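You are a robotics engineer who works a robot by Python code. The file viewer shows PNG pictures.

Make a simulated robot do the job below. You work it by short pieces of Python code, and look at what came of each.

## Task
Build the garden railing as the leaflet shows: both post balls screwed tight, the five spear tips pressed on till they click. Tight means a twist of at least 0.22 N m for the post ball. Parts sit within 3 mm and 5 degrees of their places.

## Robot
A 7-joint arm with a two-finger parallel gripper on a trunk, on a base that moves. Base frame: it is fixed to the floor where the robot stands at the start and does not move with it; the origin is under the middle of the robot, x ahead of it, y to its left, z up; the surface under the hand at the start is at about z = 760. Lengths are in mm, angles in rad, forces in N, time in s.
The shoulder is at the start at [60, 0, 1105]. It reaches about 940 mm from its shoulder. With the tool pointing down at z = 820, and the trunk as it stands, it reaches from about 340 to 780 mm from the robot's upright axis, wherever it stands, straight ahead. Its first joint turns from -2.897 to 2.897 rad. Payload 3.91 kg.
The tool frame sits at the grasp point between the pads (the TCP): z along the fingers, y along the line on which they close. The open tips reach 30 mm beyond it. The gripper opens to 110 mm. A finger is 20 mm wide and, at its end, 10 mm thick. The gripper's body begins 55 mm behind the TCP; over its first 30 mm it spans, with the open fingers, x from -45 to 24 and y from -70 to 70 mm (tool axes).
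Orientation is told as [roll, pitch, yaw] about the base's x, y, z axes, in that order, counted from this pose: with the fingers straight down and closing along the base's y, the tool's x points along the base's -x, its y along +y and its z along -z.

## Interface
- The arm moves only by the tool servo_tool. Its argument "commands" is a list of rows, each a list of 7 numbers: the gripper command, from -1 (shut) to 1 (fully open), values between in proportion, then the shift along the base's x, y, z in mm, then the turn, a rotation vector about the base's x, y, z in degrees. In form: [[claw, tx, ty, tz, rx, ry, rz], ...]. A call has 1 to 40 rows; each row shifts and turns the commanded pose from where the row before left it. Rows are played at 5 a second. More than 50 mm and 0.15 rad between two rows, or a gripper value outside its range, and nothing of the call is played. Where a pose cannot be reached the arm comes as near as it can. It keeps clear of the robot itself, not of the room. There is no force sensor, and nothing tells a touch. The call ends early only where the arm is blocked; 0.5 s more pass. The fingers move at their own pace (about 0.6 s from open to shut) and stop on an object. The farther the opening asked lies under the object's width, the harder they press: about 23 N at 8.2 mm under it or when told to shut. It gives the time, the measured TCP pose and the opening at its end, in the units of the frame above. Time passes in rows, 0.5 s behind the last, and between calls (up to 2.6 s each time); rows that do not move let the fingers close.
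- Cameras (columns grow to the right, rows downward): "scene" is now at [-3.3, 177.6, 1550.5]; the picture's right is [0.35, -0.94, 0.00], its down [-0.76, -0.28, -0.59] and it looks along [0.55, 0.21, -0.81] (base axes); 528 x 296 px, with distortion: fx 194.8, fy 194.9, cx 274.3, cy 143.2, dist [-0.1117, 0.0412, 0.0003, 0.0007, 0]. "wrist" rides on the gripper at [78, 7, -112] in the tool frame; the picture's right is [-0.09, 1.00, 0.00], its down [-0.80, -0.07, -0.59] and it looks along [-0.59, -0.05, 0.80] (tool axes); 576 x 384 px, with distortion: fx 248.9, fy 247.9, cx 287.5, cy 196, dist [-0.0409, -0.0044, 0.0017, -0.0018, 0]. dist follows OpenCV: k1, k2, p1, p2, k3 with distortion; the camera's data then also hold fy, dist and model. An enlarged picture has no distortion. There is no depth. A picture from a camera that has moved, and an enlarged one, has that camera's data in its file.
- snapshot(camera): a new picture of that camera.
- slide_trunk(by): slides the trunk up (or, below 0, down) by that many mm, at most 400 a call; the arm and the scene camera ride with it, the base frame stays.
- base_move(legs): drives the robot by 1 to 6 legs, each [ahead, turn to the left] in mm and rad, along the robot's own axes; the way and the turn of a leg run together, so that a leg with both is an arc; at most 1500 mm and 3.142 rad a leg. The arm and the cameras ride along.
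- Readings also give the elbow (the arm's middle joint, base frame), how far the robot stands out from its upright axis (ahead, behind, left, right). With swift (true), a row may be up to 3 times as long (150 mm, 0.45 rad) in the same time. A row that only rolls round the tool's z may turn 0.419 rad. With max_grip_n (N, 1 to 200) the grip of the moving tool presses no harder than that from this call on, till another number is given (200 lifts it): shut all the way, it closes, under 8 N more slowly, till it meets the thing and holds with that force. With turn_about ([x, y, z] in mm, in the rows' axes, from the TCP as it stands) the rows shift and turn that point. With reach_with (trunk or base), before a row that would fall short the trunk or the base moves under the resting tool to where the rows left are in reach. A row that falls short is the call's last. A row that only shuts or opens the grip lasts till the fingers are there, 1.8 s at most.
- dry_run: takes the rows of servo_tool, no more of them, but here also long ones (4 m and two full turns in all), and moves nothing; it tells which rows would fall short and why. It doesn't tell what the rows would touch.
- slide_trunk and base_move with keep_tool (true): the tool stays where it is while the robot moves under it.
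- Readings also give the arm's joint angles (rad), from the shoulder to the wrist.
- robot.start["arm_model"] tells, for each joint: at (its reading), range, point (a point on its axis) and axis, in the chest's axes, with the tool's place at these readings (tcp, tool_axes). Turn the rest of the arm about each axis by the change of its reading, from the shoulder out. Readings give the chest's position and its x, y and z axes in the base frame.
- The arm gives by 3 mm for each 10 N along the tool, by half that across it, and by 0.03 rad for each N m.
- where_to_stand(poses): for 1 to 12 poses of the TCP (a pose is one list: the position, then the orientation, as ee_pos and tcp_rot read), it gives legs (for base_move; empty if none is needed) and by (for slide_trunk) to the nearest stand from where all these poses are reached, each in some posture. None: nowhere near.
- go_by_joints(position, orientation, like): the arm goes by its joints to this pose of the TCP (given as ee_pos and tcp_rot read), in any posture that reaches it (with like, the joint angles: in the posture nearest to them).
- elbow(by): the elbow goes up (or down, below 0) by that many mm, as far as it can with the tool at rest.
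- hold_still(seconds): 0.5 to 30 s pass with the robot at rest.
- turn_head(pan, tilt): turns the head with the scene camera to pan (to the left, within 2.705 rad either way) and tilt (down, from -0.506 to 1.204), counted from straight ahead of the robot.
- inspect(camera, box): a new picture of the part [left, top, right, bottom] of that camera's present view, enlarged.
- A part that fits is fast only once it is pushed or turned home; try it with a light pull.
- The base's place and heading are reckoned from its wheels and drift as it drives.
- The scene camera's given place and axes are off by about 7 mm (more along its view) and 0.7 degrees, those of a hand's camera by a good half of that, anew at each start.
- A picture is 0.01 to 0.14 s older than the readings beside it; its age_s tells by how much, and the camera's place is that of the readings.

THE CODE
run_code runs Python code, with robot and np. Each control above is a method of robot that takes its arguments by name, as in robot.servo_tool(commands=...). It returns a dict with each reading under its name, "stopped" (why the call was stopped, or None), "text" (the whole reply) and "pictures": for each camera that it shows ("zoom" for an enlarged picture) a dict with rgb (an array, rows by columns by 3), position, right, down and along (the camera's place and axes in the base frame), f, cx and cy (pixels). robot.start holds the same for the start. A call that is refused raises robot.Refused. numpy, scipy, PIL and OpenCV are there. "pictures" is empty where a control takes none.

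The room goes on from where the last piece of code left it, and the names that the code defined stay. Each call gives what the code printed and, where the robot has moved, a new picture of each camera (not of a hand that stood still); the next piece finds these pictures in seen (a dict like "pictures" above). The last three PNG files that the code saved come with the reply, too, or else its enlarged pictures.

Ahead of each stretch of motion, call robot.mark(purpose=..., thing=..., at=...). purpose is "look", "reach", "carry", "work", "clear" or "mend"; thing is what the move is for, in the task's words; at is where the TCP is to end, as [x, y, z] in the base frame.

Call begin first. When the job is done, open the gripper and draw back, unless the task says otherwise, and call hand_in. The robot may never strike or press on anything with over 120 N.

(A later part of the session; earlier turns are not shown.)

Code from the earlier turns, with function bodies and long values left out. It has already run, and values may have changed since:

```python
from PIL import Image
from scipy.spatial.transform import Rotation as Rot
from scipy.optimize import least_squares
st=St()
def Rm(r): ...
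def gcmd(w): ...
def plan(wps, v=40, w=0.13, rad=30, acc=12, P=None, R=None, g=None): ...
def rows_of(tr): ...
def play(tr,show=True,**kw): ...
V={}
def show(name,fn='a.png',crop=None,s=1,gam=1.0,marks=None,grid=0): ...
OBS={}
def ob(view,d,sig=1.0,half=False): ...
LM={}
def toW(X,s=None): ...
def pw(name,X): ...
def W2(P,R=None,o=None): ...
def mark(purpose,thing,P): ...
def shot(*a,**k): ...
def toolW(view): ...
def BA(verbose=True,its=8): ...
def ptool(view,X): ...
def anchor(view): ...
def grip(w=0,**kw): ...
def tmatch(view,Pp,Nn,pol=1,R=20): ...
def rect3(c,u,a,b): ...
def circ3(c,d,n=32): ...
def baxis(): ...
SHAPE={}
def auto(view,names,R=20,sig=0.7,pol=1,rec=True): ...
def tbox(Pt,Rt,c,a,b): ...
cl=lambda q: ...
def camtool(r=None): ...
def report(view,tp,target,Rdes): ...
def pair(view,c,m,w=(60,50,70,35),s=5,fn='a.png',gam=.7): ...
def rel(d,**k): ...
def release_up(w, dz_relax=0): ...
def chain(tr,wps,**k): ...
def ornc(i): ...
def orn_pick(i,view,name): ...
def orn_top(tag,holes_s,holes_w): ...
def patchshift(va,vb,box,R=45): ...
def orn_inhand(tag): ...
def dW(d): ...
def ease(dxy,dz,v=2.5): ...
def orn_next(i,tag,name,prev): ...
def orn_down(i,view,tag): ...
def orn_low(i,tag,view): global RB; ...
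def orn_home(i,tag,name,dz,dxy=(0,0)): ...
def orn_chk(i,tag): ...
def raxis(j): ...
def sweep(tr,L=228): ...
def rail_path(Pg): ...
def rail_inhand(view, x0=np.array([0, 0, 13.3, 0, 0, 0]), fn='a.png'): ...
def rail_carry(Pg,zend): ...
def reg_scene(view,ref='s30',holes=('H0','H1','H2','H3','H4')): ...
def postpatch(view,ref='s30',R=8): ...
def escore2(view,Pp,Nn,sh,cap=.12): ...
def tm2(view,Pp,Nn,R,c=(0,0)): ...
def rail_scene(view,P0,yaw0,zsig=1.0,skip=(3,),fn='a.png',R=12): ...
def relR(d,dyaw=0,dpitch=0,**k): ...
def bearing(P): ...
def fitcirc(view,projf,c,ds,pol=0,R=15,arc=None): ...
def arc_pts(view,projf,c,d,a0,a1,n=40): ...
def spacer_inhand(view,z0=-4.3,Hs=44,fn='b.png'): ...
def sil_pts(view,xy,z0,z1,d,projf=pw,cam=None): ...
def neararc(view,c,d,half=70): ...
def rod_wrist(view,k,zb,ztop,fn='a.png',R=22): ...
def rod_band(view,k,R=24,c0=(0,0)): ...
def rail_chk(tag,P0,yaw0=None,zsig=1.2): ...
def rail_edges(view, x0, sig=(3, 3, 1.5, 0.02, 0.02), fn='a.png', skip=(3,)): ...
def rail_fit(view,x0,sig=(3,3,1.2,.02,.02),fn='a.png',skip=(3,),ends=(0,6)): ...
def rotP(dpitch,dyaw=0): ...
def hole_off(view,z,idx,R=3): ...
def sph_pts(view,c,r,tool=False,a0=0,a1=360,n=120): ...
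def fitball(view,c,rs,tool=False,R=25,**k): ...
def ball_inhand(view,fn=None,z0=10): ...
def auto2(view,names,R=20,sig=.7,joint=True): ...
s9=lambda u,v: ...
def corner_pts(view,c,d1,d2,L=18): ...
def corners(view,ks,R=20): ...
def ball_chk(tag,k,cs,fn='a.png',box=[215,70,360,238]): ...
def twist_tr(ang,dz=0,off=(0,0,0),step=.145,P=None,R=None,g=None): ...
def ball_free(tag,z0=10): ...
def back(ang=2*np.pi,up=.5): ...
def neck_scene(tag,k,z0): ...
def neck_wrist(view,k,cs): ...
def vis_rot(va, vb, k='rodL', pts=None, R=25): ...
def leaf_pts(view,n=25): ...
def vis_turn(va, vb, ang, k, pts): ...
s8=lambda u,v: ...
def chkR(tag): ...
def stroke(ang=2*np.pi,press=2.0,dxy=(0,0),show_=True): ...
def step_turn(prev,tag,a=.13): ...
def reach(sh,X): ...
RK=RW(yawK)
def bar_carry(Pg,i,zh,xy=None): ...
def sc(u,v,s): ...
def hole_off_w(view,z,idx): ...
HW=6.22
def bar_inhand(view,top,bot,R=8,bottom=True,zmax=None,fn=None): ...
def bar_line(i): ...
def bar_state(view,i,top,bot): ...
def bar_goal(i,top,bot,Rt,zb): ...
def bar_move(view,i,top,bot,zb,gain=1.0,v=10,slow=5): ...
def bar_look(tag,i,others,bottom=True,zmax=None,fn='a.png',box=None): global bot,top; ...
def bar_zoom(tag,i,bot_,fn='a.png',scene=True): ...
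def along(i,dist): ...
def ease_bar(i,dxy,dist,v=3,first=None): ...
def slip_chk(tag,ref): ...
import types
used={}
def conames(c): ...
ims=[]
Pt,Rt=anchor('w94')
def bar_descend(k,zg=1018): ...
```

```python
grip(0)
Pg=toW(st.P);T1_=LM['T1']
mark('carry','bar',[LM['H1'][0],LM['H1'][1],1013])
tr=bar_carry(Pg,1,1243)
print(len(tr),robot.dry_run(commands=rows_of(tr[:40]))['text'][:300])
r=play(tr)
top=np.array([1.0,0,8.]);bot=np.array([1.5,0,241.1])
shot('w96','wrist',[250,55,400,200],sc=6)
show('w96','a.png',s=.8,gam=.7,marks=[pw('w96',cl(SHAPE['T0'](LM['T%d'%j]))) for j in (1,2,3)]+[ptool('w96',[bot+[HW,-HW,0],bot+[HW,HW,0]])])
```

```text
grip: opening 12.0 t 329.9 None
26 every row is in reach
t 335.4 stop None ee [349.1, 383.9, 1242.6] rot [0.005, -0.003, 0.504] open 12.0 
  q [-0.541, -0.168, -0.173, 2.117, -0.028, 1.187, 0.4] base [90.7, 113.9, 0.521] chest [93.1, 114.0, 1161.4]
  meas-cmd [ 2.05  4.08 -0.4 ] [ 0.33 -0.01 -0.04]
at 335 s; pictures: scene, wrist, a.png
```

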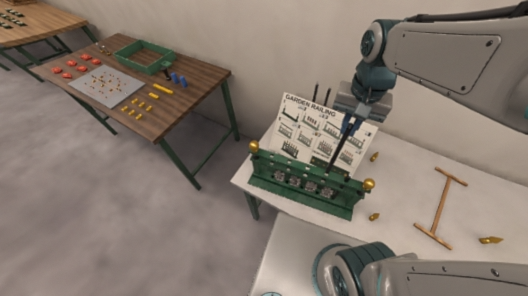

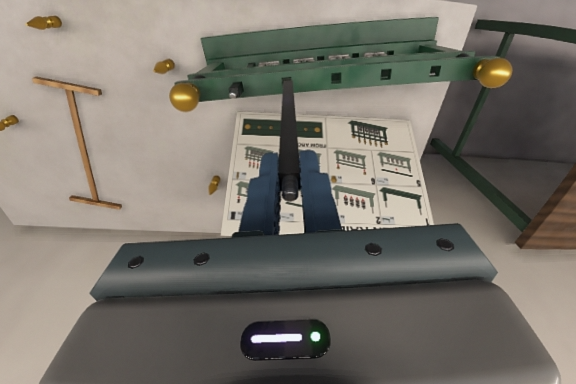

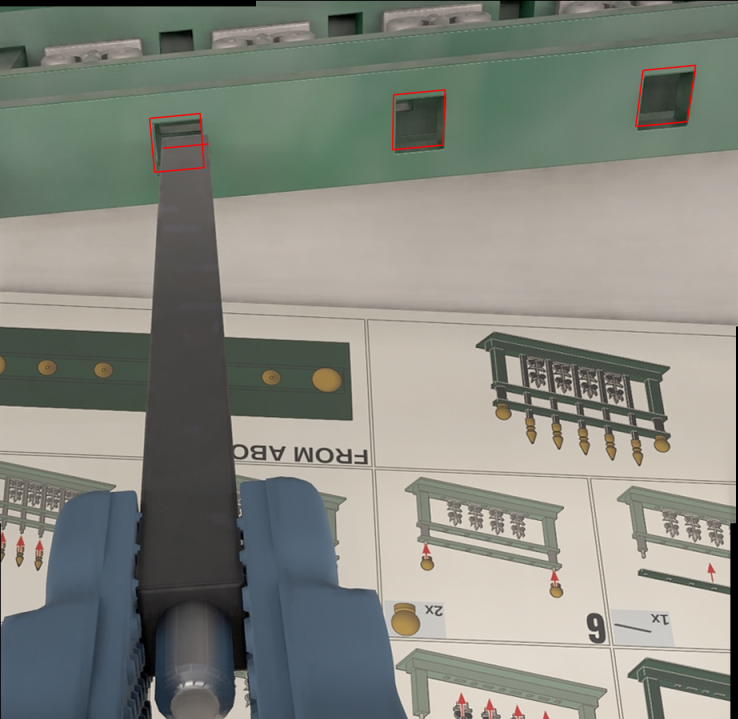

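```python
def shoulder_x(view,top):
    best=[]
    for x_ in np.arange(-3,4.01,.1):
        a_=np.array([x_+HW,-5+top[1],top[2]]);b_=np.array([x_+HW,5+top[1],top[2]])
        uv=ptool(view,np.linspace(a_,b_,40));im=V[view]['rgb'].astype(float).mean(2)
        from scipy.ndimage import map_coordinates as mc
        best.append((x_,mc(im,[uv[:,1],uv[:,0]],order=1).mean()))
    best=np.array(best);return best
s_=shoulder_x('w96',top);print(np.round(s_[::2].T,1))
s0=shoulder_x('w89',np.array([-.35,-.07,6]));print(np.round(s0[::2].T,1))
m=auto2('w96',['T2','T3','H1','H2'],R=16,sig=.6);BA(False,4)
t_,b_=bar_inhand('w96',top,bot+[3,0,0],R=8)
q=ptool('w96',b_)
Image.fromarray(np.hstack([show('w96',None,crop=(int(q[0])-50,int(q[1])-60,int(q[0])+50,int(q[1])+30),s=5,gam=.6,marks=mk) for mk in (None,[pw('w96',cl(SHAPE['T0'](LM['T1']))),ptool('w96',[b_+[HW,-HW,-15],b_+[HW,-HW,0],b_+[HW,HW,0],b_+[HW,HW,-15]])])])).save('a.png')
```

```text
[[-3.  -2.8 -2.6 -2.4 -2.2 -2.  -1.8 -1.6 -1.4 -1.2 -1.  -0.8 -0.6 -0.4 -0.2  0.   0.2  0.4  0.6  0.8  1.   1.2  1.4  1.6  1.8  2.   2.2  2.4  2.6
   2.8  3.   3.2  3.4  3.6  3.8  4. ]
 [29.8 28.7 27.5 26.5 25.6 24.5 23.4 22.6 21.9 21.1 20.2 19.2 18.5 17.7 17.4 17.6 18.4 19.2 20.2 20.9 22.1 22.4 27.3 34.6 33.2 22.7 30.4 26.8 29.2
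  29.9 29.9 30.  30.  30.1 30.2 30.2]]
[[-3.  -2.8 -2.6 -2.4 -2.2 -2.  -1.8 -1.6 -1.4 -1.2 -1.  -0.8 -0.6 -0.4 -0.2  0.   0.2  0.4  0.6  0.8  1.   1.2  1.4  1.6  1.8  2.   2.2  2.4  2.6
   2.8  3.   3.2  3.4  3.6  3.8  4. ]
 [11.8 11.4 11.3 11.3 11.8 12.4 13.1 13.7 15.  16.3 23.3 28.2 21.8 16.  19.9 18.3 22.3 22.3 22.2 22.2 22.1 22.2 22.2 22.2 22.3 22.5 22.4 22.5 22.5
  22.6 22.6 22.8 22.8 22.9 23.2 23.3]]
  T2 [2.3 5.4] 1.93  T3 [1.  6.1] 2.18  H1 [2.  4.6] 1.46  H2 [1.3 4.7] 1.47
bar top [1.   0.11] bottom [ 5.17 -0.13] res [-1.5  0.8 -3.1  0.5  0.7 -0.1  0.1]
at 335 s; pictures: a.png
```

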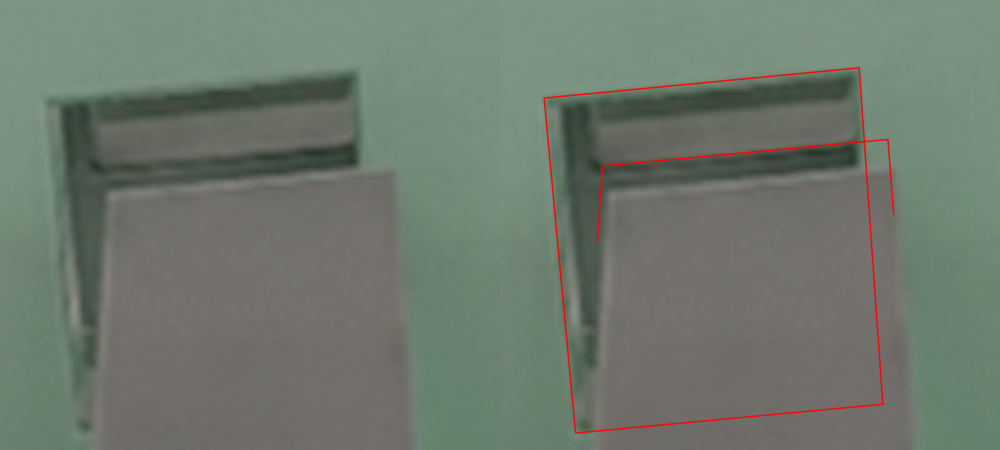

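```python
top,bot=bar_inhand('w96',np.array([2.15,0,8]),np.array([3.9,0.1,241.1]),R=2.5)
q=ptool('w96',bot)
Image.fromarray(np.hstack([show('w96',None,crop=(int(q[0])-50,int(q[1])-60,int(q[0])+50,int(q[1])+70),s=5,gam=.6,marks=mk) for mk in (None,[pw('w96',cl(SHAPE['T0'](LM['T1']))),ptool('w96',[bot+[HW,-HW,-60],bot+[HW,-HW,0],bot+[HW,HW,0],bot+[HW,HW,-60]])])])).save('a.png')
bar_state('w96',1,top,bot)
```

```text
bar top [2.15 0.09] bottom [3.56 0.03] res [-0.3 -0.5  2.1  0.3  0.2 -0.8 -0. ]
bottom z 1001.0 offsets: end [-1.05  1.8 ] top hole [-1.34  1.98] mid [-1.83  2.28] base [-3.05  3.03] hand [1.18 0.43] yaw -0.1 z-cmd -0.9
at 335 s; pictures: a.png
```

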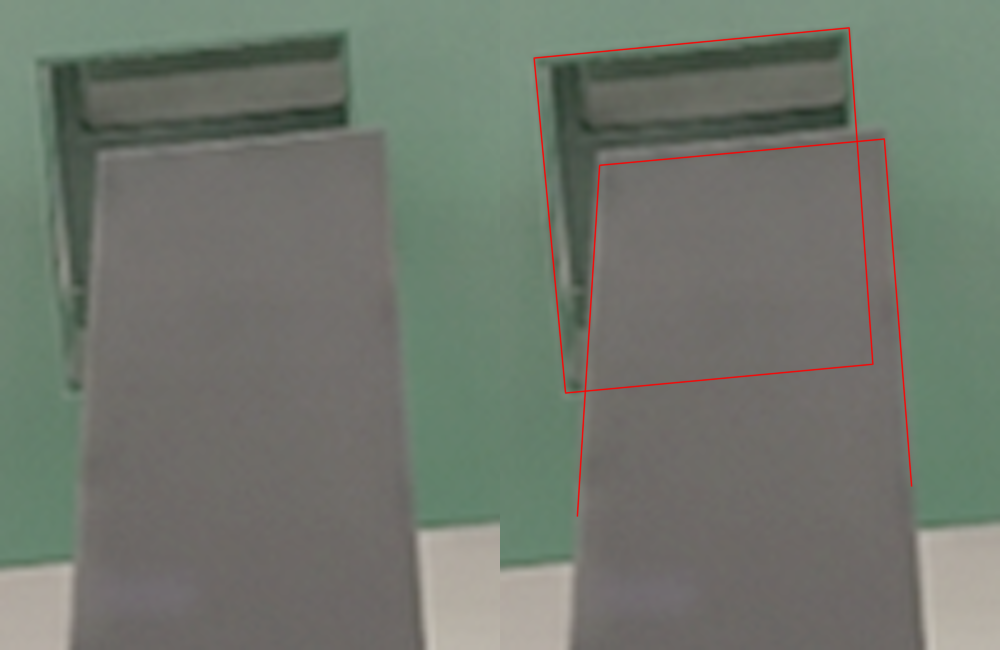

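```python
bot=np.array([3.95,0.08,241.1])
r=play(bar_move('w96',1,top,bot,982,gain=.85))
def bar_look2(tag,i,others,box=None):
    shot('w'+tag,'wrist',box or [250,55,400,200],sc=6);m=auto2('w'+tag,others,R=18,sig=.6);BA(False,4)
    return bar_state('w'+tag,i,top,bot)
bar_look2('97',1,['T2','T3','H1','H2']);slip_chk('97','w96')
bar_zoom('97',1,bot,scene=False)
```

```text
t 337.1 stop None ee [348.0, 381.6, 1222.0] rot [-0.004, -0.005, 0.512] open 12.0 
  q [-0.539, -0.152, -0.171, 2.162, -0.035, 1.126, 0.393] base [90.7, 113.9, 0.521] chest [93.1, 113.9, 1161.5]
  meas-cmd [ 1.71  2.49 -2.  ] [0.01 0.25 0.33]
  T2 [1.1 4.7] 1.96  T3 [0.5 5.1] 2.21  H1 [0.9 3.5] 1.52  H2 [0.6 3.5] 1.58
bottom z 981.2 offsets: end [-0.97 -1.22] top hole [-1.04 -1.23] mid [-1.39 -1.3 ] base [-2.25 -1.47] hand [ 0.6  -0.91] yaw 0.37 z-cmd -1.7
slip px [ 0.25 -0.05] 0.99
at 337 s; pictures: scene, wrist, a.png
```

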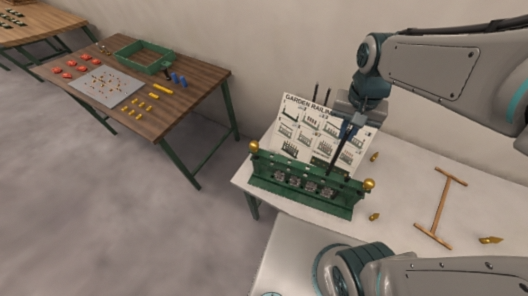

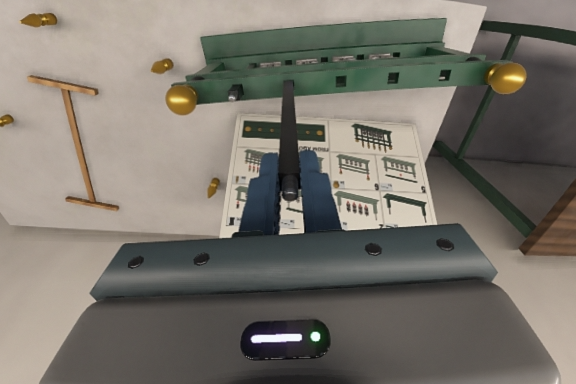

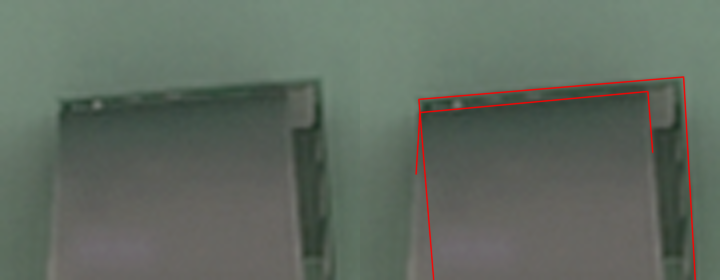

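```python
r=ease_bar(1,(0.8,1.0),11,v=2.2)
bar_look2('98',1,['T2','T3','H1','H2']);slip_chk('98','w96')
bar_zoom('98',1,bot,scene=False)
```

```text
t 338.9 stop None ee [347.3, 383.2, 1212.1] rot [-0.005, -0.008, 0.512] open 12.0 
  q [-0.539, -0.141, -0.169, 2.183, -0.035, 1.094, 0.396] base [90.7, 113.9, 0.521] chest [93.1, 114.0, 1161.4]
  meas-cmd [ 0.55  2.88 -0.9 ] [0.04 0.07 0.33]
  T2 [ 4.1 -1.6] 1.97  H1 [3.9 0.1] 1.5  H2 [ 3.7 -0. ] 1.56
bottom z 971.0 offsets: end [-1.05  0.19] top hole [-1.05  0.19] mid [-1.37  0.12] base [-2.19 -0.07] hand [0.45 0.54] yaw 0.37 z-cmd -0.9
slip px [ 0.44 -0.12] 0.98
at 339 s; pictures: scene, wrist, a.png
```

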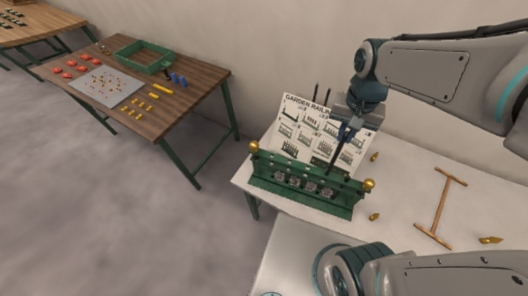

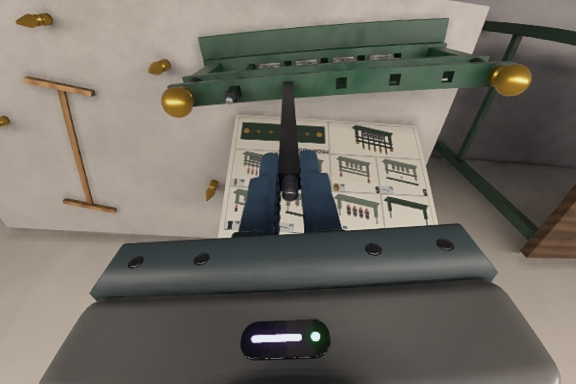

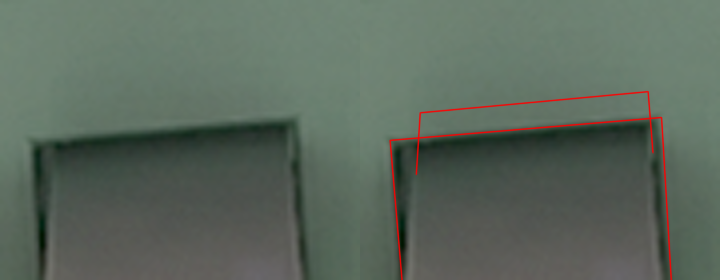

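```python
def feed(i,view,dxy,lean,ztar,slow):
    # lean: wanted shift of the bar's end (n,t) by turning about the hand
    Pt,Rt=toolW(view);zb=(Pt+Rt@bot)[2];L=bot[2]
    R1=Rot.from_rotvec(dW([lean[1]/L,-lean[0]/L,0])).as_matrix()@st.R;p=st.P+dW([dxy[0],dxy[1],0]);D=zb-ztar
    tr=plan([(p+along(i,min(20,(D-slow)/2)),R1),(p+along(i,D-slow),R1)],v=16,acc=6,rad=3)
    return chain(tr,[(p+along(i,D),R1)],v=3,acc=3)
r=play(feed(1,'w98',(0,-.15),(0.85,0),913,13))
bar_look2('99',1,['T2','T3','H1','H2']);slip_chk('99','w96')
show('w99','a.png',s=.8,gam=.7)
```

```text
t 341.2 stop None ee [349.6, 383.8, 1155.4] rot [-0.001, -0.012, 0.512] open 12.0 
  q [-0.527, -0.066, -0.173, 2.295, -0.023, 0.902, 0.377] base [90.7, 113.9, 0.521] chest [93.2, 114.1, 1161.4]
  meas-cmd [2.4  3.67 0.39] [0.28 0.17 0.33]
  T2 [ 3.4 -0.7] 1.83  H1 [2. 1.] 1.96  H2 [2.  0.9] 2.02
bottom z 912.6 offsets: end [0.83 0.35] top hole [0.98 0.24] mid [0.85 0.33] base [0.53 0.56] hand [ 1.41 -0.07] yaw 0.36 z-cmd -1.3
slip px [0.28 0.59] 0.98
at 341 s; pictures: scene, wrist, a.png
```

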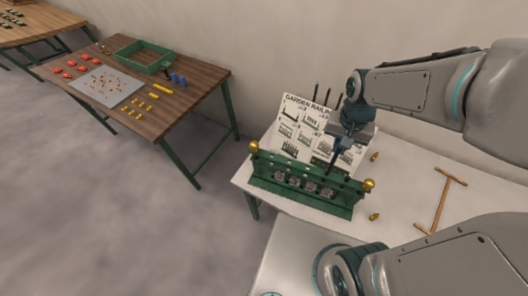

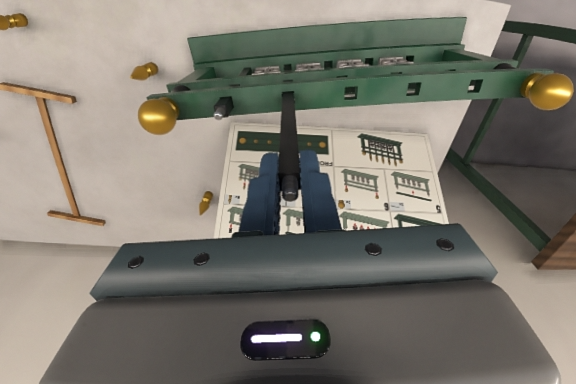

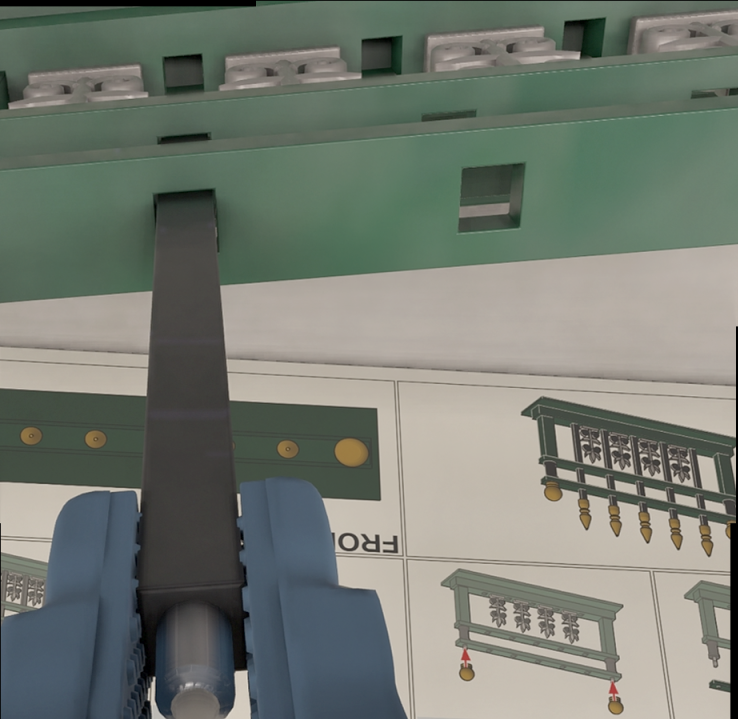

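```python
r=play(feed(1,'w99',(-0.1,-.1),(0,0),798,4))
bar_look2('100',1,['T2','H2','H3'],box=[240,50,420,190]);slip_chk('100','w96') if False else None
def base_zoom(view,i):
    q=pw(view,LM['H%d'%i])
    ims=[show(view,None,crop=(int(q[0])-60,int(q[1])-45,int(q[0])+60,int(q[1])+60),s=4,gam=.6,marks=mk) for mk in (None,[pw(view,cl(SHAPE['H0'](LM['H%d'%i]))),ptool(view,[bot+[HW,-HW,-15],bot+[HW,-HW,0],bot+[HW,HW,0],bot+[HW,HW,-15]])])]
    Image.fromarray(np.hstack(ims)).save('a.png')
base_zoom('w100',1);slip_chk('100','w96')
```

```text
t 343.9 stop None ee [349.0, 382.0, 1041.8] rot [-0.001, -0.012, 0.512] open 12.0 
  q [-0.499, 0.18, -0.161, 2.436, 0.045, 0.518, 0.309] base [90.7, 113.9, 0.521] chest [93.2, 114.0, 1161.4]
  meas-cmd [1.05 2.09 1.35] [0.28 0.17 0.33]
  T2 [ 6.7 -3.4] 1.72  H2 [ 2.9 -3.5] 2.15  H3 [ 2.7 -3. ] 1.91
bottom z 799.5 offsets: end [1.01 0.91] top hole [1.   0.64] mid [1.   0.72] base [1.01 0.92] hand [0.99 0.54] yaw 0.36 z-cmd 0.2
slip px [0.69 1.09] 0.97
at 344 s; pictures: scene, wrist, a.png
```

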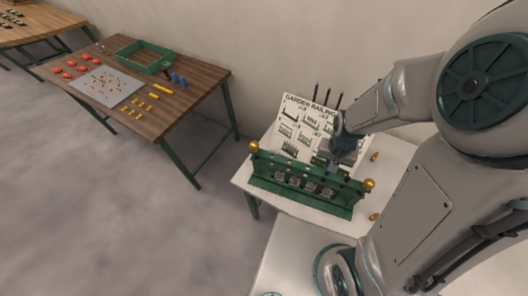

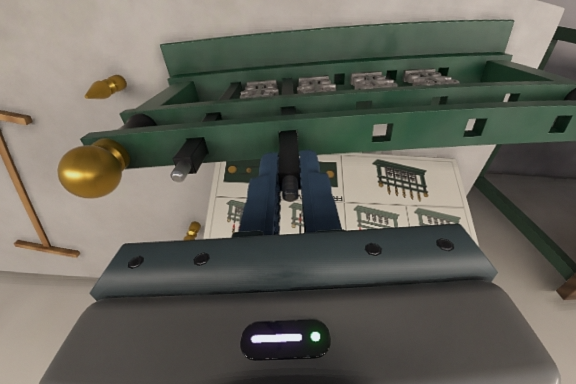

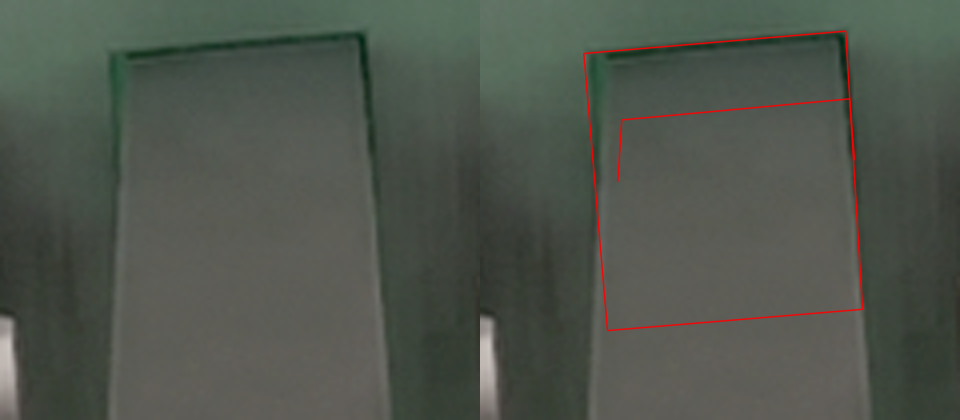

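```python
bot=np.array([7.1,-0.4,241.1]);top=np.array([2.0,0.15,8]);bar_state('w100',1,top,bot)
def tilt_step(i,dxy,lean,dist,v=2.5):
    L=bot[2];R1=Rot.from_rotvec(dW([lean[1]/L,-lean[0]/L,0])).as_matrix()@st.R;p=st.P+dW([dxy[0],dxy[1],0])
    tr=plan([(p,R1)],v=3,acc=3);tr=tr+[tr[-1]]
    return chain(tr,[(p+along(i,dist),R1)],v=v,acc=v)
r=play(tilt_step(1,(-0.8,-.3),(2.5,0.1),4))
bar_look2('101',1,['T2','H2','H3'],box=[240,50,420,190]);base_zoom('w101',1);slip_chk('101','w96')
```

```text
bottom z 799.5 offsets: end [-2.04 -0.01] top hole [0.29 0.46] mid [-0.4   0.32] base [-2.14 -0.04] hand [1.13 0.62] yaw 0.36 z-cmd 0.2
t 344.9 stop None ee [347.4, 383.9, 1038.4] rot [-0.009, -0.023, 0.512] open 12.0 
  q [-0.51, 0.185, -0.164, 2.447, 0.031, 0.492, 0.332] base [90.7, 113.9, 0.521] chest [93.3, 114.1, 1161.4]
  meas-cmd [0.06 4.56 1.95] [-0.05 -0.05  0.32]
  T2 [  1.8 -10.7] 2.08  H2 [ 1.9 -8.7] 2.17  H3 [ 2.6 -8.5] 2.0
bottom z 795.0 offsets: end [-0.27 -0.61] top hole [0.2  0.49] mid [0.06 0.17] base [-0.28 -0.63] hand [0.35 0.85] yaw 0.35 z-cmd -0.3
slip px [0.67 1.02] 0.96
at 345 s; pictures: scene, wrist, a.png
```

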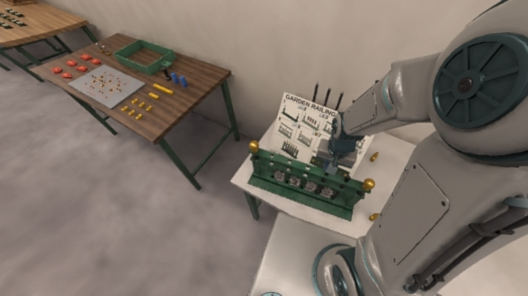

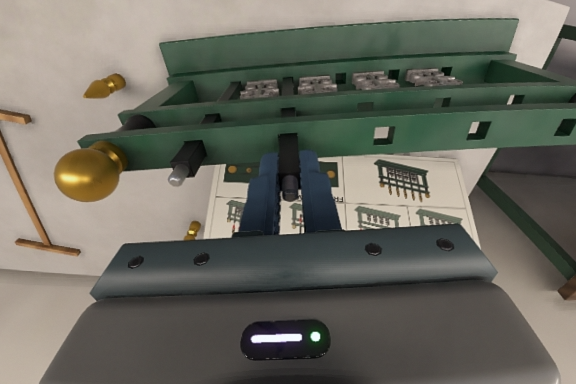

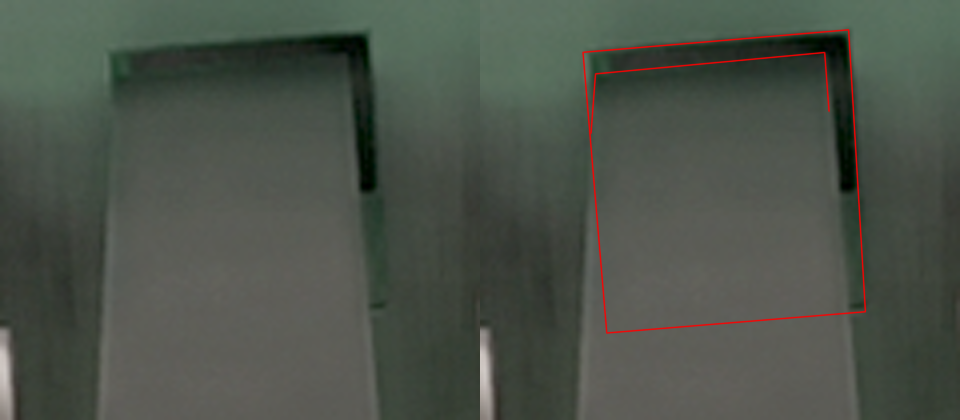

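```python
r=play(tilt_step(1,(0,-.1),(0,0.55),9))
Pt,Rt,A,B=bar_look2('102',1,['T2','H2','H3'],box=[240,50,420,190]);base_zoom('w102',1);d_=slip_chk('102','w96')
if abs(d_[1])<2.5 and B[2]<789:
    r=play(plan([(st.P+along(1,B[2]-772.0),)],v=4,acc=4))
    Pt,Rt,A,B=bar_look2('103',1,['T2','H2','H3'],box=[240,50,420,230]);d_=slip_chk('103','w96');show('w103','a.png',s=.8,gam=.7)
```

```text
t 346.5 stop None ee [348.3, 382.3, 1027.0] rot [-0.004, -0.023, 0.51] open 12.0 
  q [-0.55, 0.215, -0.213, 2.454, 0.072, 0.459, 0.29] base [90.7, 113.9, 0.521] chest [93.3, 114.2, 1161.9]
  meas-cmd [ 0.86  3.06 -0.45] [0.08 0.04 0.21]
  T2 [-9.7 -0.6] 2.09  H2 [-6.6 -3.2] 2.2  H3 [-5.6 -3.4] 2.08
bottom z 786.1 offsets: end [-0.58 -1.01] top hole [ 0.03 -0.21] mid [-0.14 -0.43] base [-0.56 -0.98] hand [0.19 0.  ] yaw 0.16 z-cmd -0.2
slip px [0.47 0.95] 0.95
t 347.5 stop None ee [348.4, 380.9, 1015.1] rot [-0.009, -0.024, 0.51] open 12.0 
  q [-0.545, 0.251, -0.202, 2.463, 0.086, 0.415, 0.281] base [90.7, 113.9, 0.521] chest [92.0, 113.8, 1162.5]
  meas-cmd [0.87 1.67 1.72] [-0.14 -0.15  0.21]
  T2 [ 1.8 -7.2] 2.01  H2 [ 1.1 -6.4] 2.18  H3 [ 2.  -6.2] 2.12
bottom z 773.0 offsets: end [-1.35 -0.96] top hole [-0.67  0.28] mid [-0.85 -0.04] base [-1.29 -0.84] hand [-0.55  0.5 ] yaw 0.25 z-cmd 0.8
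slip px [0.14 0.82] 0.96
at 348 s; pictures: scene, wrist, a.png
```

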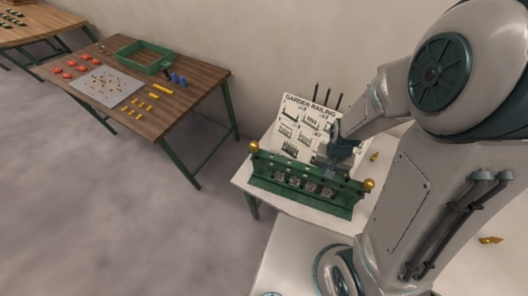

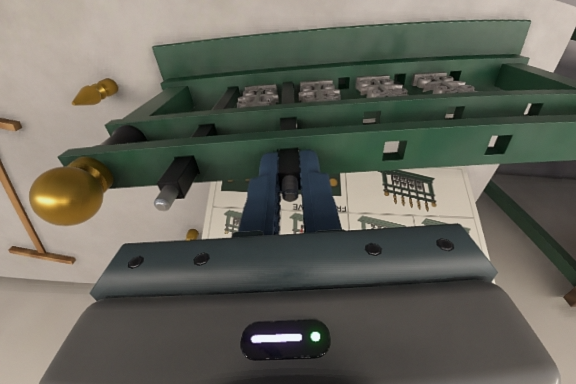

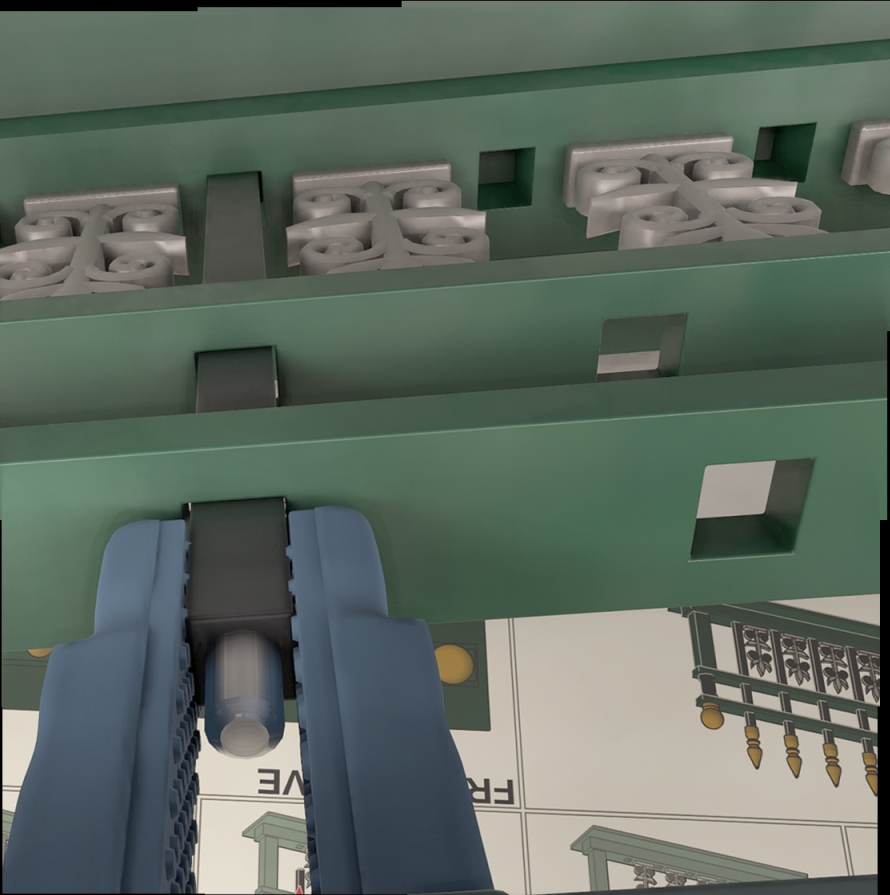

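```python
def leave_to_bar(view,k,tag,box=[150,30,500,200]):
    Pa,Ra=anchor(view);b_=LM['bar%d'%k]
    mark('clear','bar',Pa+[0,0,45]);play(release_up(30),show=False)
    shot('w'+tag+'r','wrist',[240,90,350,230],sc=6)
    mark('reach','bar',[b_[0],b_[1],1018])
    tr=plan([W2(Pa+[0,0,45]),W2([Pa[0]+30,Pa[1]+5,1092]),W2([b_[0]-60,b_[1]-10,1097],RK),W2([b_[0]-6,b_[1],1095],RK,30)],rad=25,acc=12)
    t_=robot.dry_run(commands=rows_of(tr[:40]))['text'][:300];print(t_)
    if 'every row' not in t_: return
    play(tr)
    shot('w'+tag,'wrist',box,sc=4)
def lm_sheet(view,ks,fn='a.png'):
    ims=[]
    for k in ks:
        q=pw(view,LM[k]).round().astype(int);print(k,q-30)
        a=show(view,None,crop=(q[0]-30,q[1]-30,q[0]+30,q[1]+30),s=5,gam=.9) if 30<=q[0]<V[view]['rgb'].shape[1]-30 and 30<=q[1]<V[view]['rgb'].shape[0]-30 else np.zeros((300,300,3),np.uint8)
        ims.append(a)
    Image.fromarray(np.hstack(ims)).save(fn)
leave_to_bar('w103',2,'104')
show('w104r','b.png',s=.7,gam=.7)
lm_sheet('w104',['bar2','bar3','rkFR','rkBR','rkFL'])
```

```text
every row is in reach
t 351.6 stop None ee [686.1, 596.5, 1093.9] rot [0.005, -0.003, 0.363] open 30.0 
  q [-0.236, 1.091, -0.204, 0.611, 0.187, 1.445, 0.276] base [90.7, 113.9, 0.521] chest [91.9, 114.0, 1162.4]
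  meas-cmd [-1.14  1.27 -1.1 ] [ 0.33 -0.06  0.34]
bar2 [542 499]
bar3 [858 476]
rkFR [112 185]
rkBR [215 525]
rkFL [965 109]
at 352 s; pictures: scene, wrist, b.png, a.png
```

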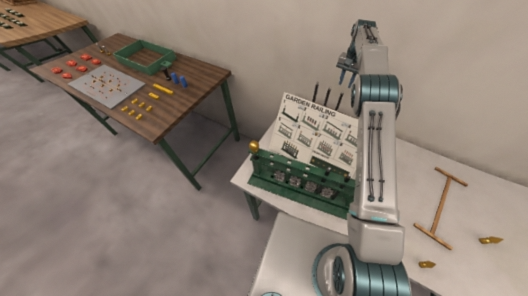

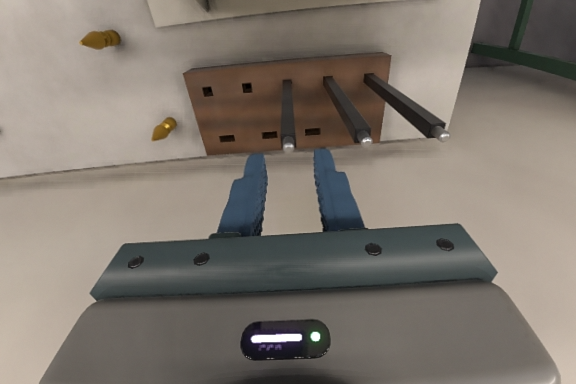

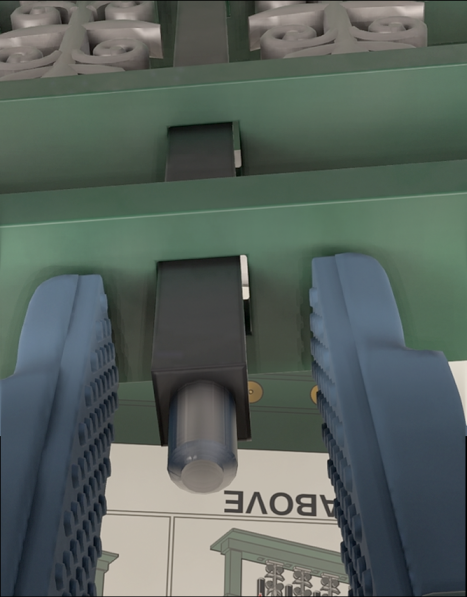

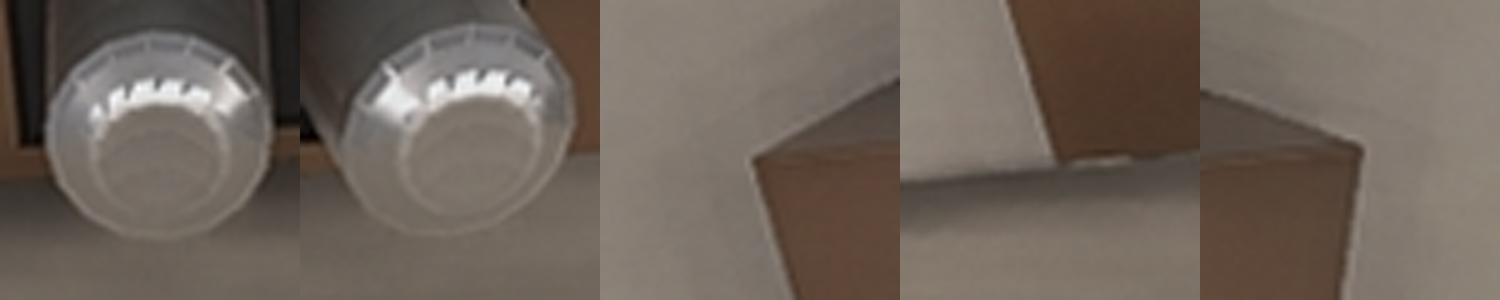

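```python
def ob_sheet(view,d,sig=1.0):
    o={}
    for k,(x_,y_) in d.items():
        q=pw(view,LM[k]).round().astype(int)-30;o[k]=(q[0]+(x_+.5)/5-.5,q[1]+(y_+.5)/5-.5)
    ob(view,o,sig)
ob_sheet('w104',{'bar2':(160,163),'bar3':(172,156),'rkFR':(152,160),'rkBR':(156,165),'rkFL':(163,147)});BA(True,4)
Pt,Rt=anchor('w104');print(Pt,np.degrees(Rot.from_matrix(Rt@RK.T).as_rotvec()))
LM_keep=LM['bar2'].copy();LM['bar2']=LM_keep+[-0.8,0,0]
Pg=bar_descend(2);LM['bar2']=LM_keep
shot('w105','wrist',[235,110,345,230],sc=6)
show('w105','a.png',s=.7,gam=.7,marks=[ptool('w105',[0,0,-6.6]),ptool('w105',cl(np.array([[HW,-HW,8],[HW,HW,8],[-HW,HW,8],[-HW,-HW,8]])))])
```

```text
scene [-1.15  0.16 -0.06] [ 5.91  1.48 10.11] +- [0.05 0.06 0.05] [0.81 0.77 0.83]
wrist [-0.03  0.1  -0.1 ] [-1.78 -1.68 -0.42] +- [0.03 0.04 0.05] [0.23 0.22 0.42]
stand 11 [-1.34  1.81] 0.84 rms {'w99': 0.3, 'w100': 0.2, 'w101': 0.2, 'w102': 0.2, 'w103': 0.2, 'w104': 0.5}
big []
[ 854.07  308.25 1093.47] [ 0.32 -0.22  0.25]
t 354.0 stop None ee [694.0, 597.9, 1017.4] rot [0.0, 0.005, 0.351] open 24.5 
  q [-0.229, 1.187, -0.195, 0.634, 0.188, 1.337, 0.276] base [90.7, 113.9, 0.521] chest [92.2, 114.2, 1162.4]
  meas-cmd [ 1.95  0.74 -0.6 ] [-0.1   0.27 -0.36]
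at 354 s; pictures: scene, wrist, a.png
```

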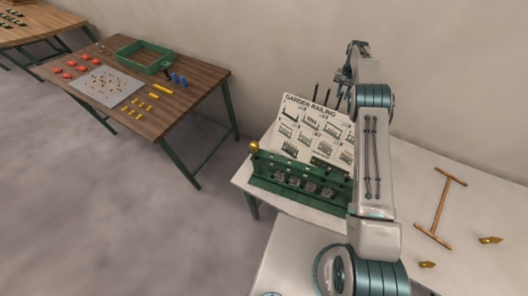

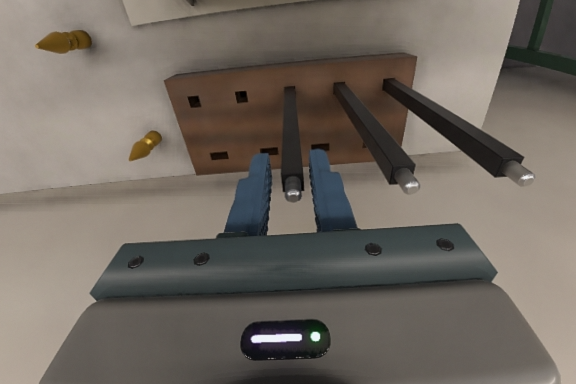

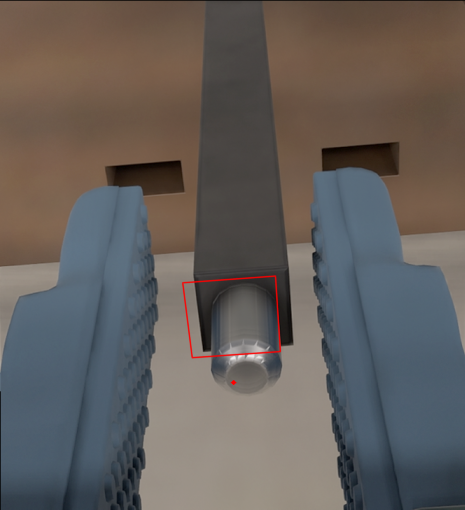

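```python
p=st.P+dW([-0.3,1.4,0])
r=play([(p,st.R,gcmd(18)),(p,st.R,-1.0),(p,st.R,-1.0)])
Pg=toW(st.P)
mark('carry','bar',[LM['H2'][0],LM['H2'][1],1013])
tr=bar_carry(Pg,2,1243,xy=LM['T2']+[0,-1,0])
t_=robot.dry_run(commands=rows_of(tr[:40]))['text'][:300];print(len(tr),t_)
if 'every row' in t_ and st.r['opening']<14:
    r=play(tr)
    top=np.array([1.0,0,8.]);bot=np.array([2.5,0,241.1])
    shot('w106','wrist',[250,55,400,200],sc=6)
    m=auto2('w106',['T3','T4','H2','H3'],R=16,sig=.6);BA(False,4)
    s_=shoulder_x('w106',top);print(np.round(s_[::2].T,1))
    def end_zoom(view,i,bot_):
        q=ptool(view,bot_);print('crop origin',int(q[0])-50,int(q[1])-60)
        Image.fromarray(np.hstack([show(view,None,crop=(int(q[0])-50,int(q[1])-60,int(q[0])+50,int(q[1])+30),s=5,gam=.6,marks=mk) for mk in (None,[pw(view,cl(SHAPE['T0'](LM['T%d'%i]))),ptool(view,[bot_+[HW,-HW,-30],bot_+[HW,-HW,0],bot_+[HW,HW,0],bot_+[HW,HW,-30]])])])).save('a.png')
    end_zoom('w106',2,bot)
```

```text
t 354.8 stop None ee [694.1, 598.4, 1019.4] rot [-0.002, 0.003, 0.351] open 12.1 
  q [-0.23, 1.185, -0.197, 0.637, 0.187, 1.335, 0.278] base [90.7, 113.9, 0.521] chest [92.2, 114.1, 1162.4]
  meas-cmd [2.83 0.04 1.4 ] [-0.17  0.12 -0.36]
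26 every row is in reach
t 360.4 stop None ee [315.4, 438.2, 1244.8] rot [-0.002, 0.005, 0.499] open 12.1 
  q [-0.625, -0.087, -0.093, 2.04, -0.009, 1.194, 0.557] base [90.7, 113.9, 0.521] chest [92.0, 113.9, 1162.0]
  meas-cmd [ 2.01 -1.98  1.8 ] [-0.24  0.2  -0.34]
  T3 [-1.2  3. ] 2.14  T4 [-1.5  3.2] 2.2  H2 [-0.7  2.2] 1.51  H3 [-0.7  2. ] 1.42
[[-3.  -2.8 -2.6 -2.4 -2.2 -2.  -1.8 -1.6 -1.4 -1.2 -1.  -0.8 -0.6 -0.4 -0.2  0.   0.2  0.4  0.6  0.8  1.   1.2  1.4  1.6  1.8  2.   2.2  2.4  2.6
   2.8  3.   3.2  3.4  3.6  3.8  4. ]
 [27.2 26.3 25.4 24.3 23.5 22.6 21.7 20.7 19.6 18.6 17.9 17.4 16.7 16.7 17.1 17.9 18.4 19.3 20.  21.2 23.3 32.6 35.7 23.8 24.4 26.8 26.4 28.6 28.5
  28.7 28.9 29.1 29.3 29.3 29.3 29.2]]
crop origin 183 147
at 360 s; pictures: scene, wrist, a.png
```

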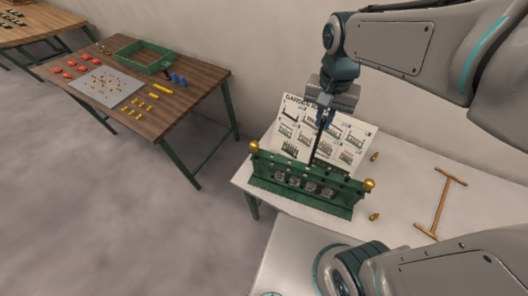

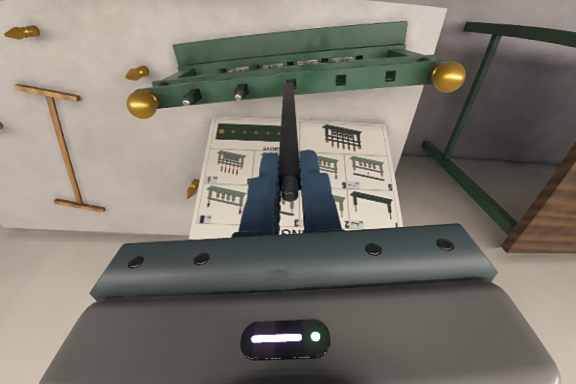

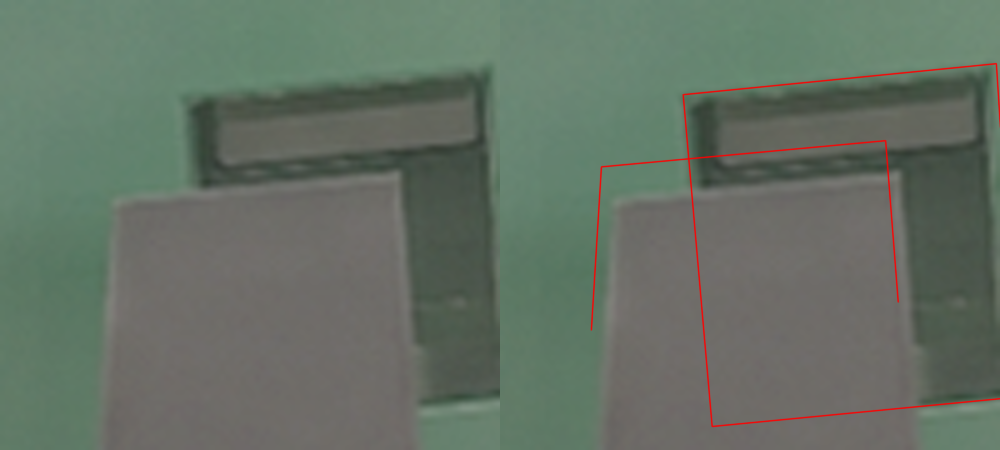

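```python
def bot_from(view,bot_,cl_,cr_):
    q=ptool(view,bot_);o=np.array([int(q[0])-50,int(q[1])-60]);uv=o+(np.array([cl_,cr_])+.5)/5-.5
    f_=lambda x_:(ptool(view,np.array([[x_[0]+HW,x_[1]-HW,bot_[2]],[x_[0]+HW,x_[1]+HW,bot_[2]]]))-uv).ravel()
    s_=least_squares(f_,bot_[:2]);print('bot',s_.x,s_.fun);return np.r_[s_.x,bot_[2]]
bot=bot_from('w106',bot,(114,200),(402,172));top=np.array([1.75,0.05,8])
bar_state('w106',2,top,bot)
r=play(bar_move('w106',2,top,bot,982,gain=.8))
bar_look2('107',2,['T3','T4','H2','H3']);slip_chk('107','w106')
bar_zoom('107',2,bot,scene=False)
```

```text
bot [1.13 0.54] [ 0.45 -0.2  -0.45  0.19]
bottom z 1001.9 offsets: end [-0.95 -4.21] top hole [-1.22 -4.14] mid [-1.66 -4.03] base [-2.78 -3.75] hand [ 1.08 -4.72] yaw -0.37 z-cmd 0.0
t 361.9 stop None ee [313.8, 443.8, 1223.5] rot [-0.002, 0.002, 0.504] open 12.1 
  q [-0.63, -0.068, -0.084, 2.077, -0.007, 1.133, 0.562] base [90.7, 113.9, 0.521] chest [92.1, 114.1, 1162.0]
  meas-cmd [2.51 0.42 0.41] [-0.21  0.45 -0.35]
  T3 [ 5.3 -4.7] 2.15  T4 [ 5.3 -4.9] 2.21  H2 [ 3.3 -2.6] 1.58  H3 [ 3.3 -2.9] 1.52
bottom z 982.5 offsets: end [-0.89  1.52] top hole [-0.92  1.57] mid [-1.1   1.81] base [-1.53  2.4 ] hand [-0.09  0.44] yaw 0.06 z-cmd 0.6
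slip px [-0.26 -0.06] 0.98
at 362 s; pictures: scene, wrist, a.png
```

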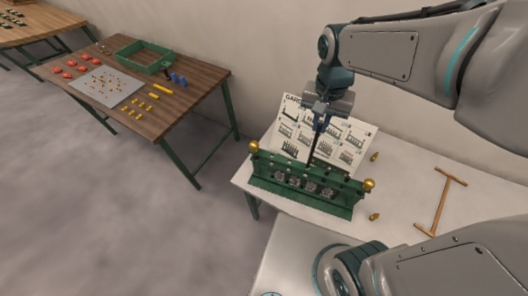

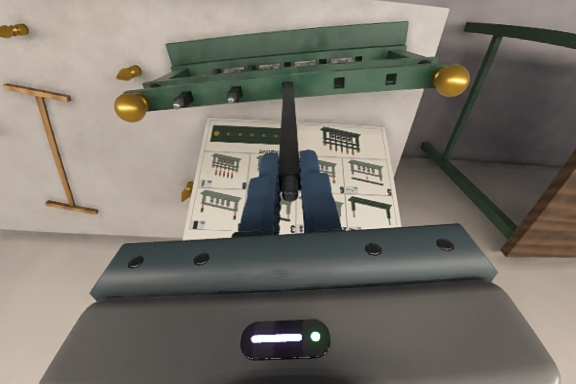

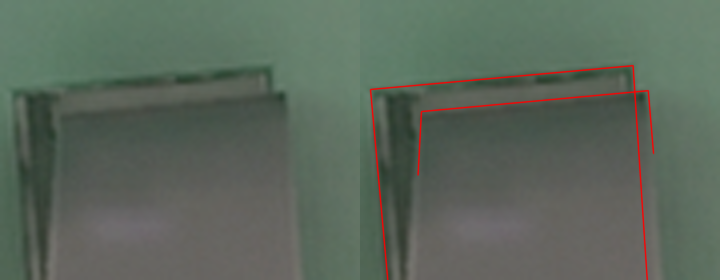

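```python
r=ease_bar(2,(0.7,-1.15),12,v=2.2)
bar_look2('108',2,['T3','T4','H2','H3']);slip_chk('108','w106')
bar_zoom('108',2,bot,scene=False)
```

```text
t 363.8 stop None ee [315.2, 441.9, 1212.8] rot [-0.002, 0.002, 0.504] open 12.1 
  q [-0.625, -0.058, -0.087, 2.105, -0.005, 1.096, 0.553] base [90.7, 113.9, 0.521] chest [92.1, 114.0, 1162.0]
  meas-cmd [ 2.76 -0.65  1.71] [-0.21  0.45 -0.35]
  T3 [-2.9  5.2] 2.1  H2 [-2.6  3.2] 1.6  H3 [-2.7  3.1] 1.54
bottom z 970.8 offsets: end [-0.16 -0.13] top hole [-0.16 -0.14] mid [-0.37  0.13] base [-0.88  0.79] hand [ 0.77 -1.34] yaw 0.08 z-cmd 0.8
slip px [-0.28 -0.05] 0.99
at 364 s; pictures: scene, wrist, a.png
```

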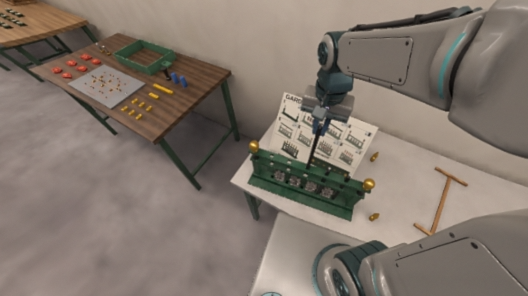

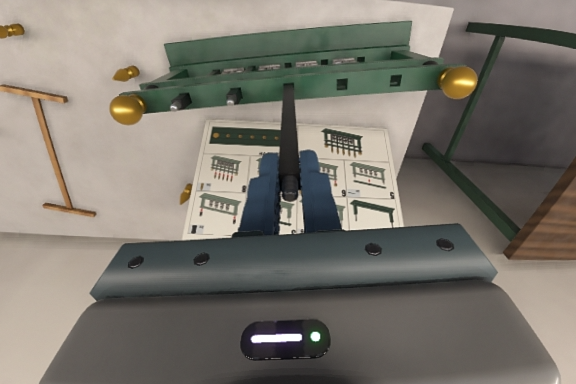

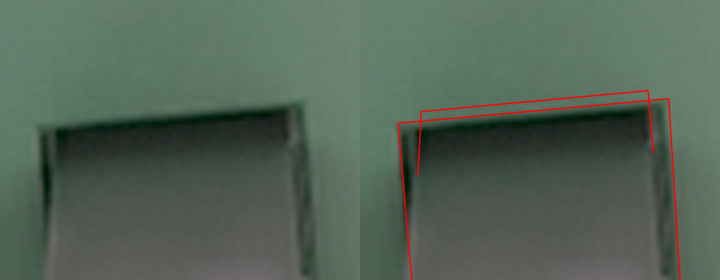

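```python
r=play(feed(2,'w108',(-0.6,0.8),(0.55,-0.8),913,13))
Pt,Rt,A,B=bar_look2('109',2,['T3','H2','H3']);d_=slip_chk('109','w106')
if abs(d_[1])<2 and B[2]<916:
    T_,dl=bar_line(2);ln=lambda z:T_+dl*(z-T_[2])/dl[2];ea,eb=(A-ln(A[2]))[:2],(B-ln(B[2]))[:2]
    r=play(feed(2,'w109',-.6*ea,-.6*(eb-ea),798,4))
    bar_look2('110',2,['T3','H3','H4'],box=[240,50,420,190]);base_zoom('w110',2);slip_chk('110','w106')
else: show('w109','a.png',s=.8,gam=.7)
```

```text
t 366.1 stop None ee [312.6, 445.1, 1155.6] rot [-0.011, -0.008, 0.506] open 12.1 
  q [-0.625, 0.016, -0.073, 2.206, -0.016, 0.918, 0.572] base [90.7, 113.9, 0.521] chest [92.1, 114.2, 1162.0]
  meas-cmd [0.63 2.08 2.33] [-0.25 -0.11 -0.24]
  T3 [-3.   2.4] 1.93  H2 [-2.4  2.2] 1.91  H3 [-2.8  1.9] 1.84
bottom z 912.6 offsets: end [0.92 0.49] top hole [0.62 0.81] mid [0.88 0.53] base [ 1.54 -0.17] hand [-0.28  1.76] yaw 0.05 z-cmd 0.4
slip px [0.56 0.74] 0.98
t 368.8 stop None ee [314.7, 443.6, 1039.0] rot [-0.002, -0.003, 0.507] open 12.1 
  q [-0.644, 0.248, -0.119, 2.344, 0.049, 0.552, 0.501] base [90.7, 113.9, 0.521] chest [91.9, 114.1, 1162.3]
  meas-cmd [1.44 1.61 0.32] [-0.04  0.17 -0.18]
  T3 [0.5 1.8] 2.05  H3 [-0.5 -1. ] 2.12  H4 [-0.5  0.2] 1.86
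bottom z 797.2 offsets: end [0.83 0.22] top hole [ 0.77 -0.57] mid [ 0.79 -0.34] base [0.83 0.24] hand [ 0.75 -0.84] yaw 0.08 z-cmd -0.4
slip px [0.46 0.46] 0.96
at 369 s; pictures: scene, wrist, a.png
```

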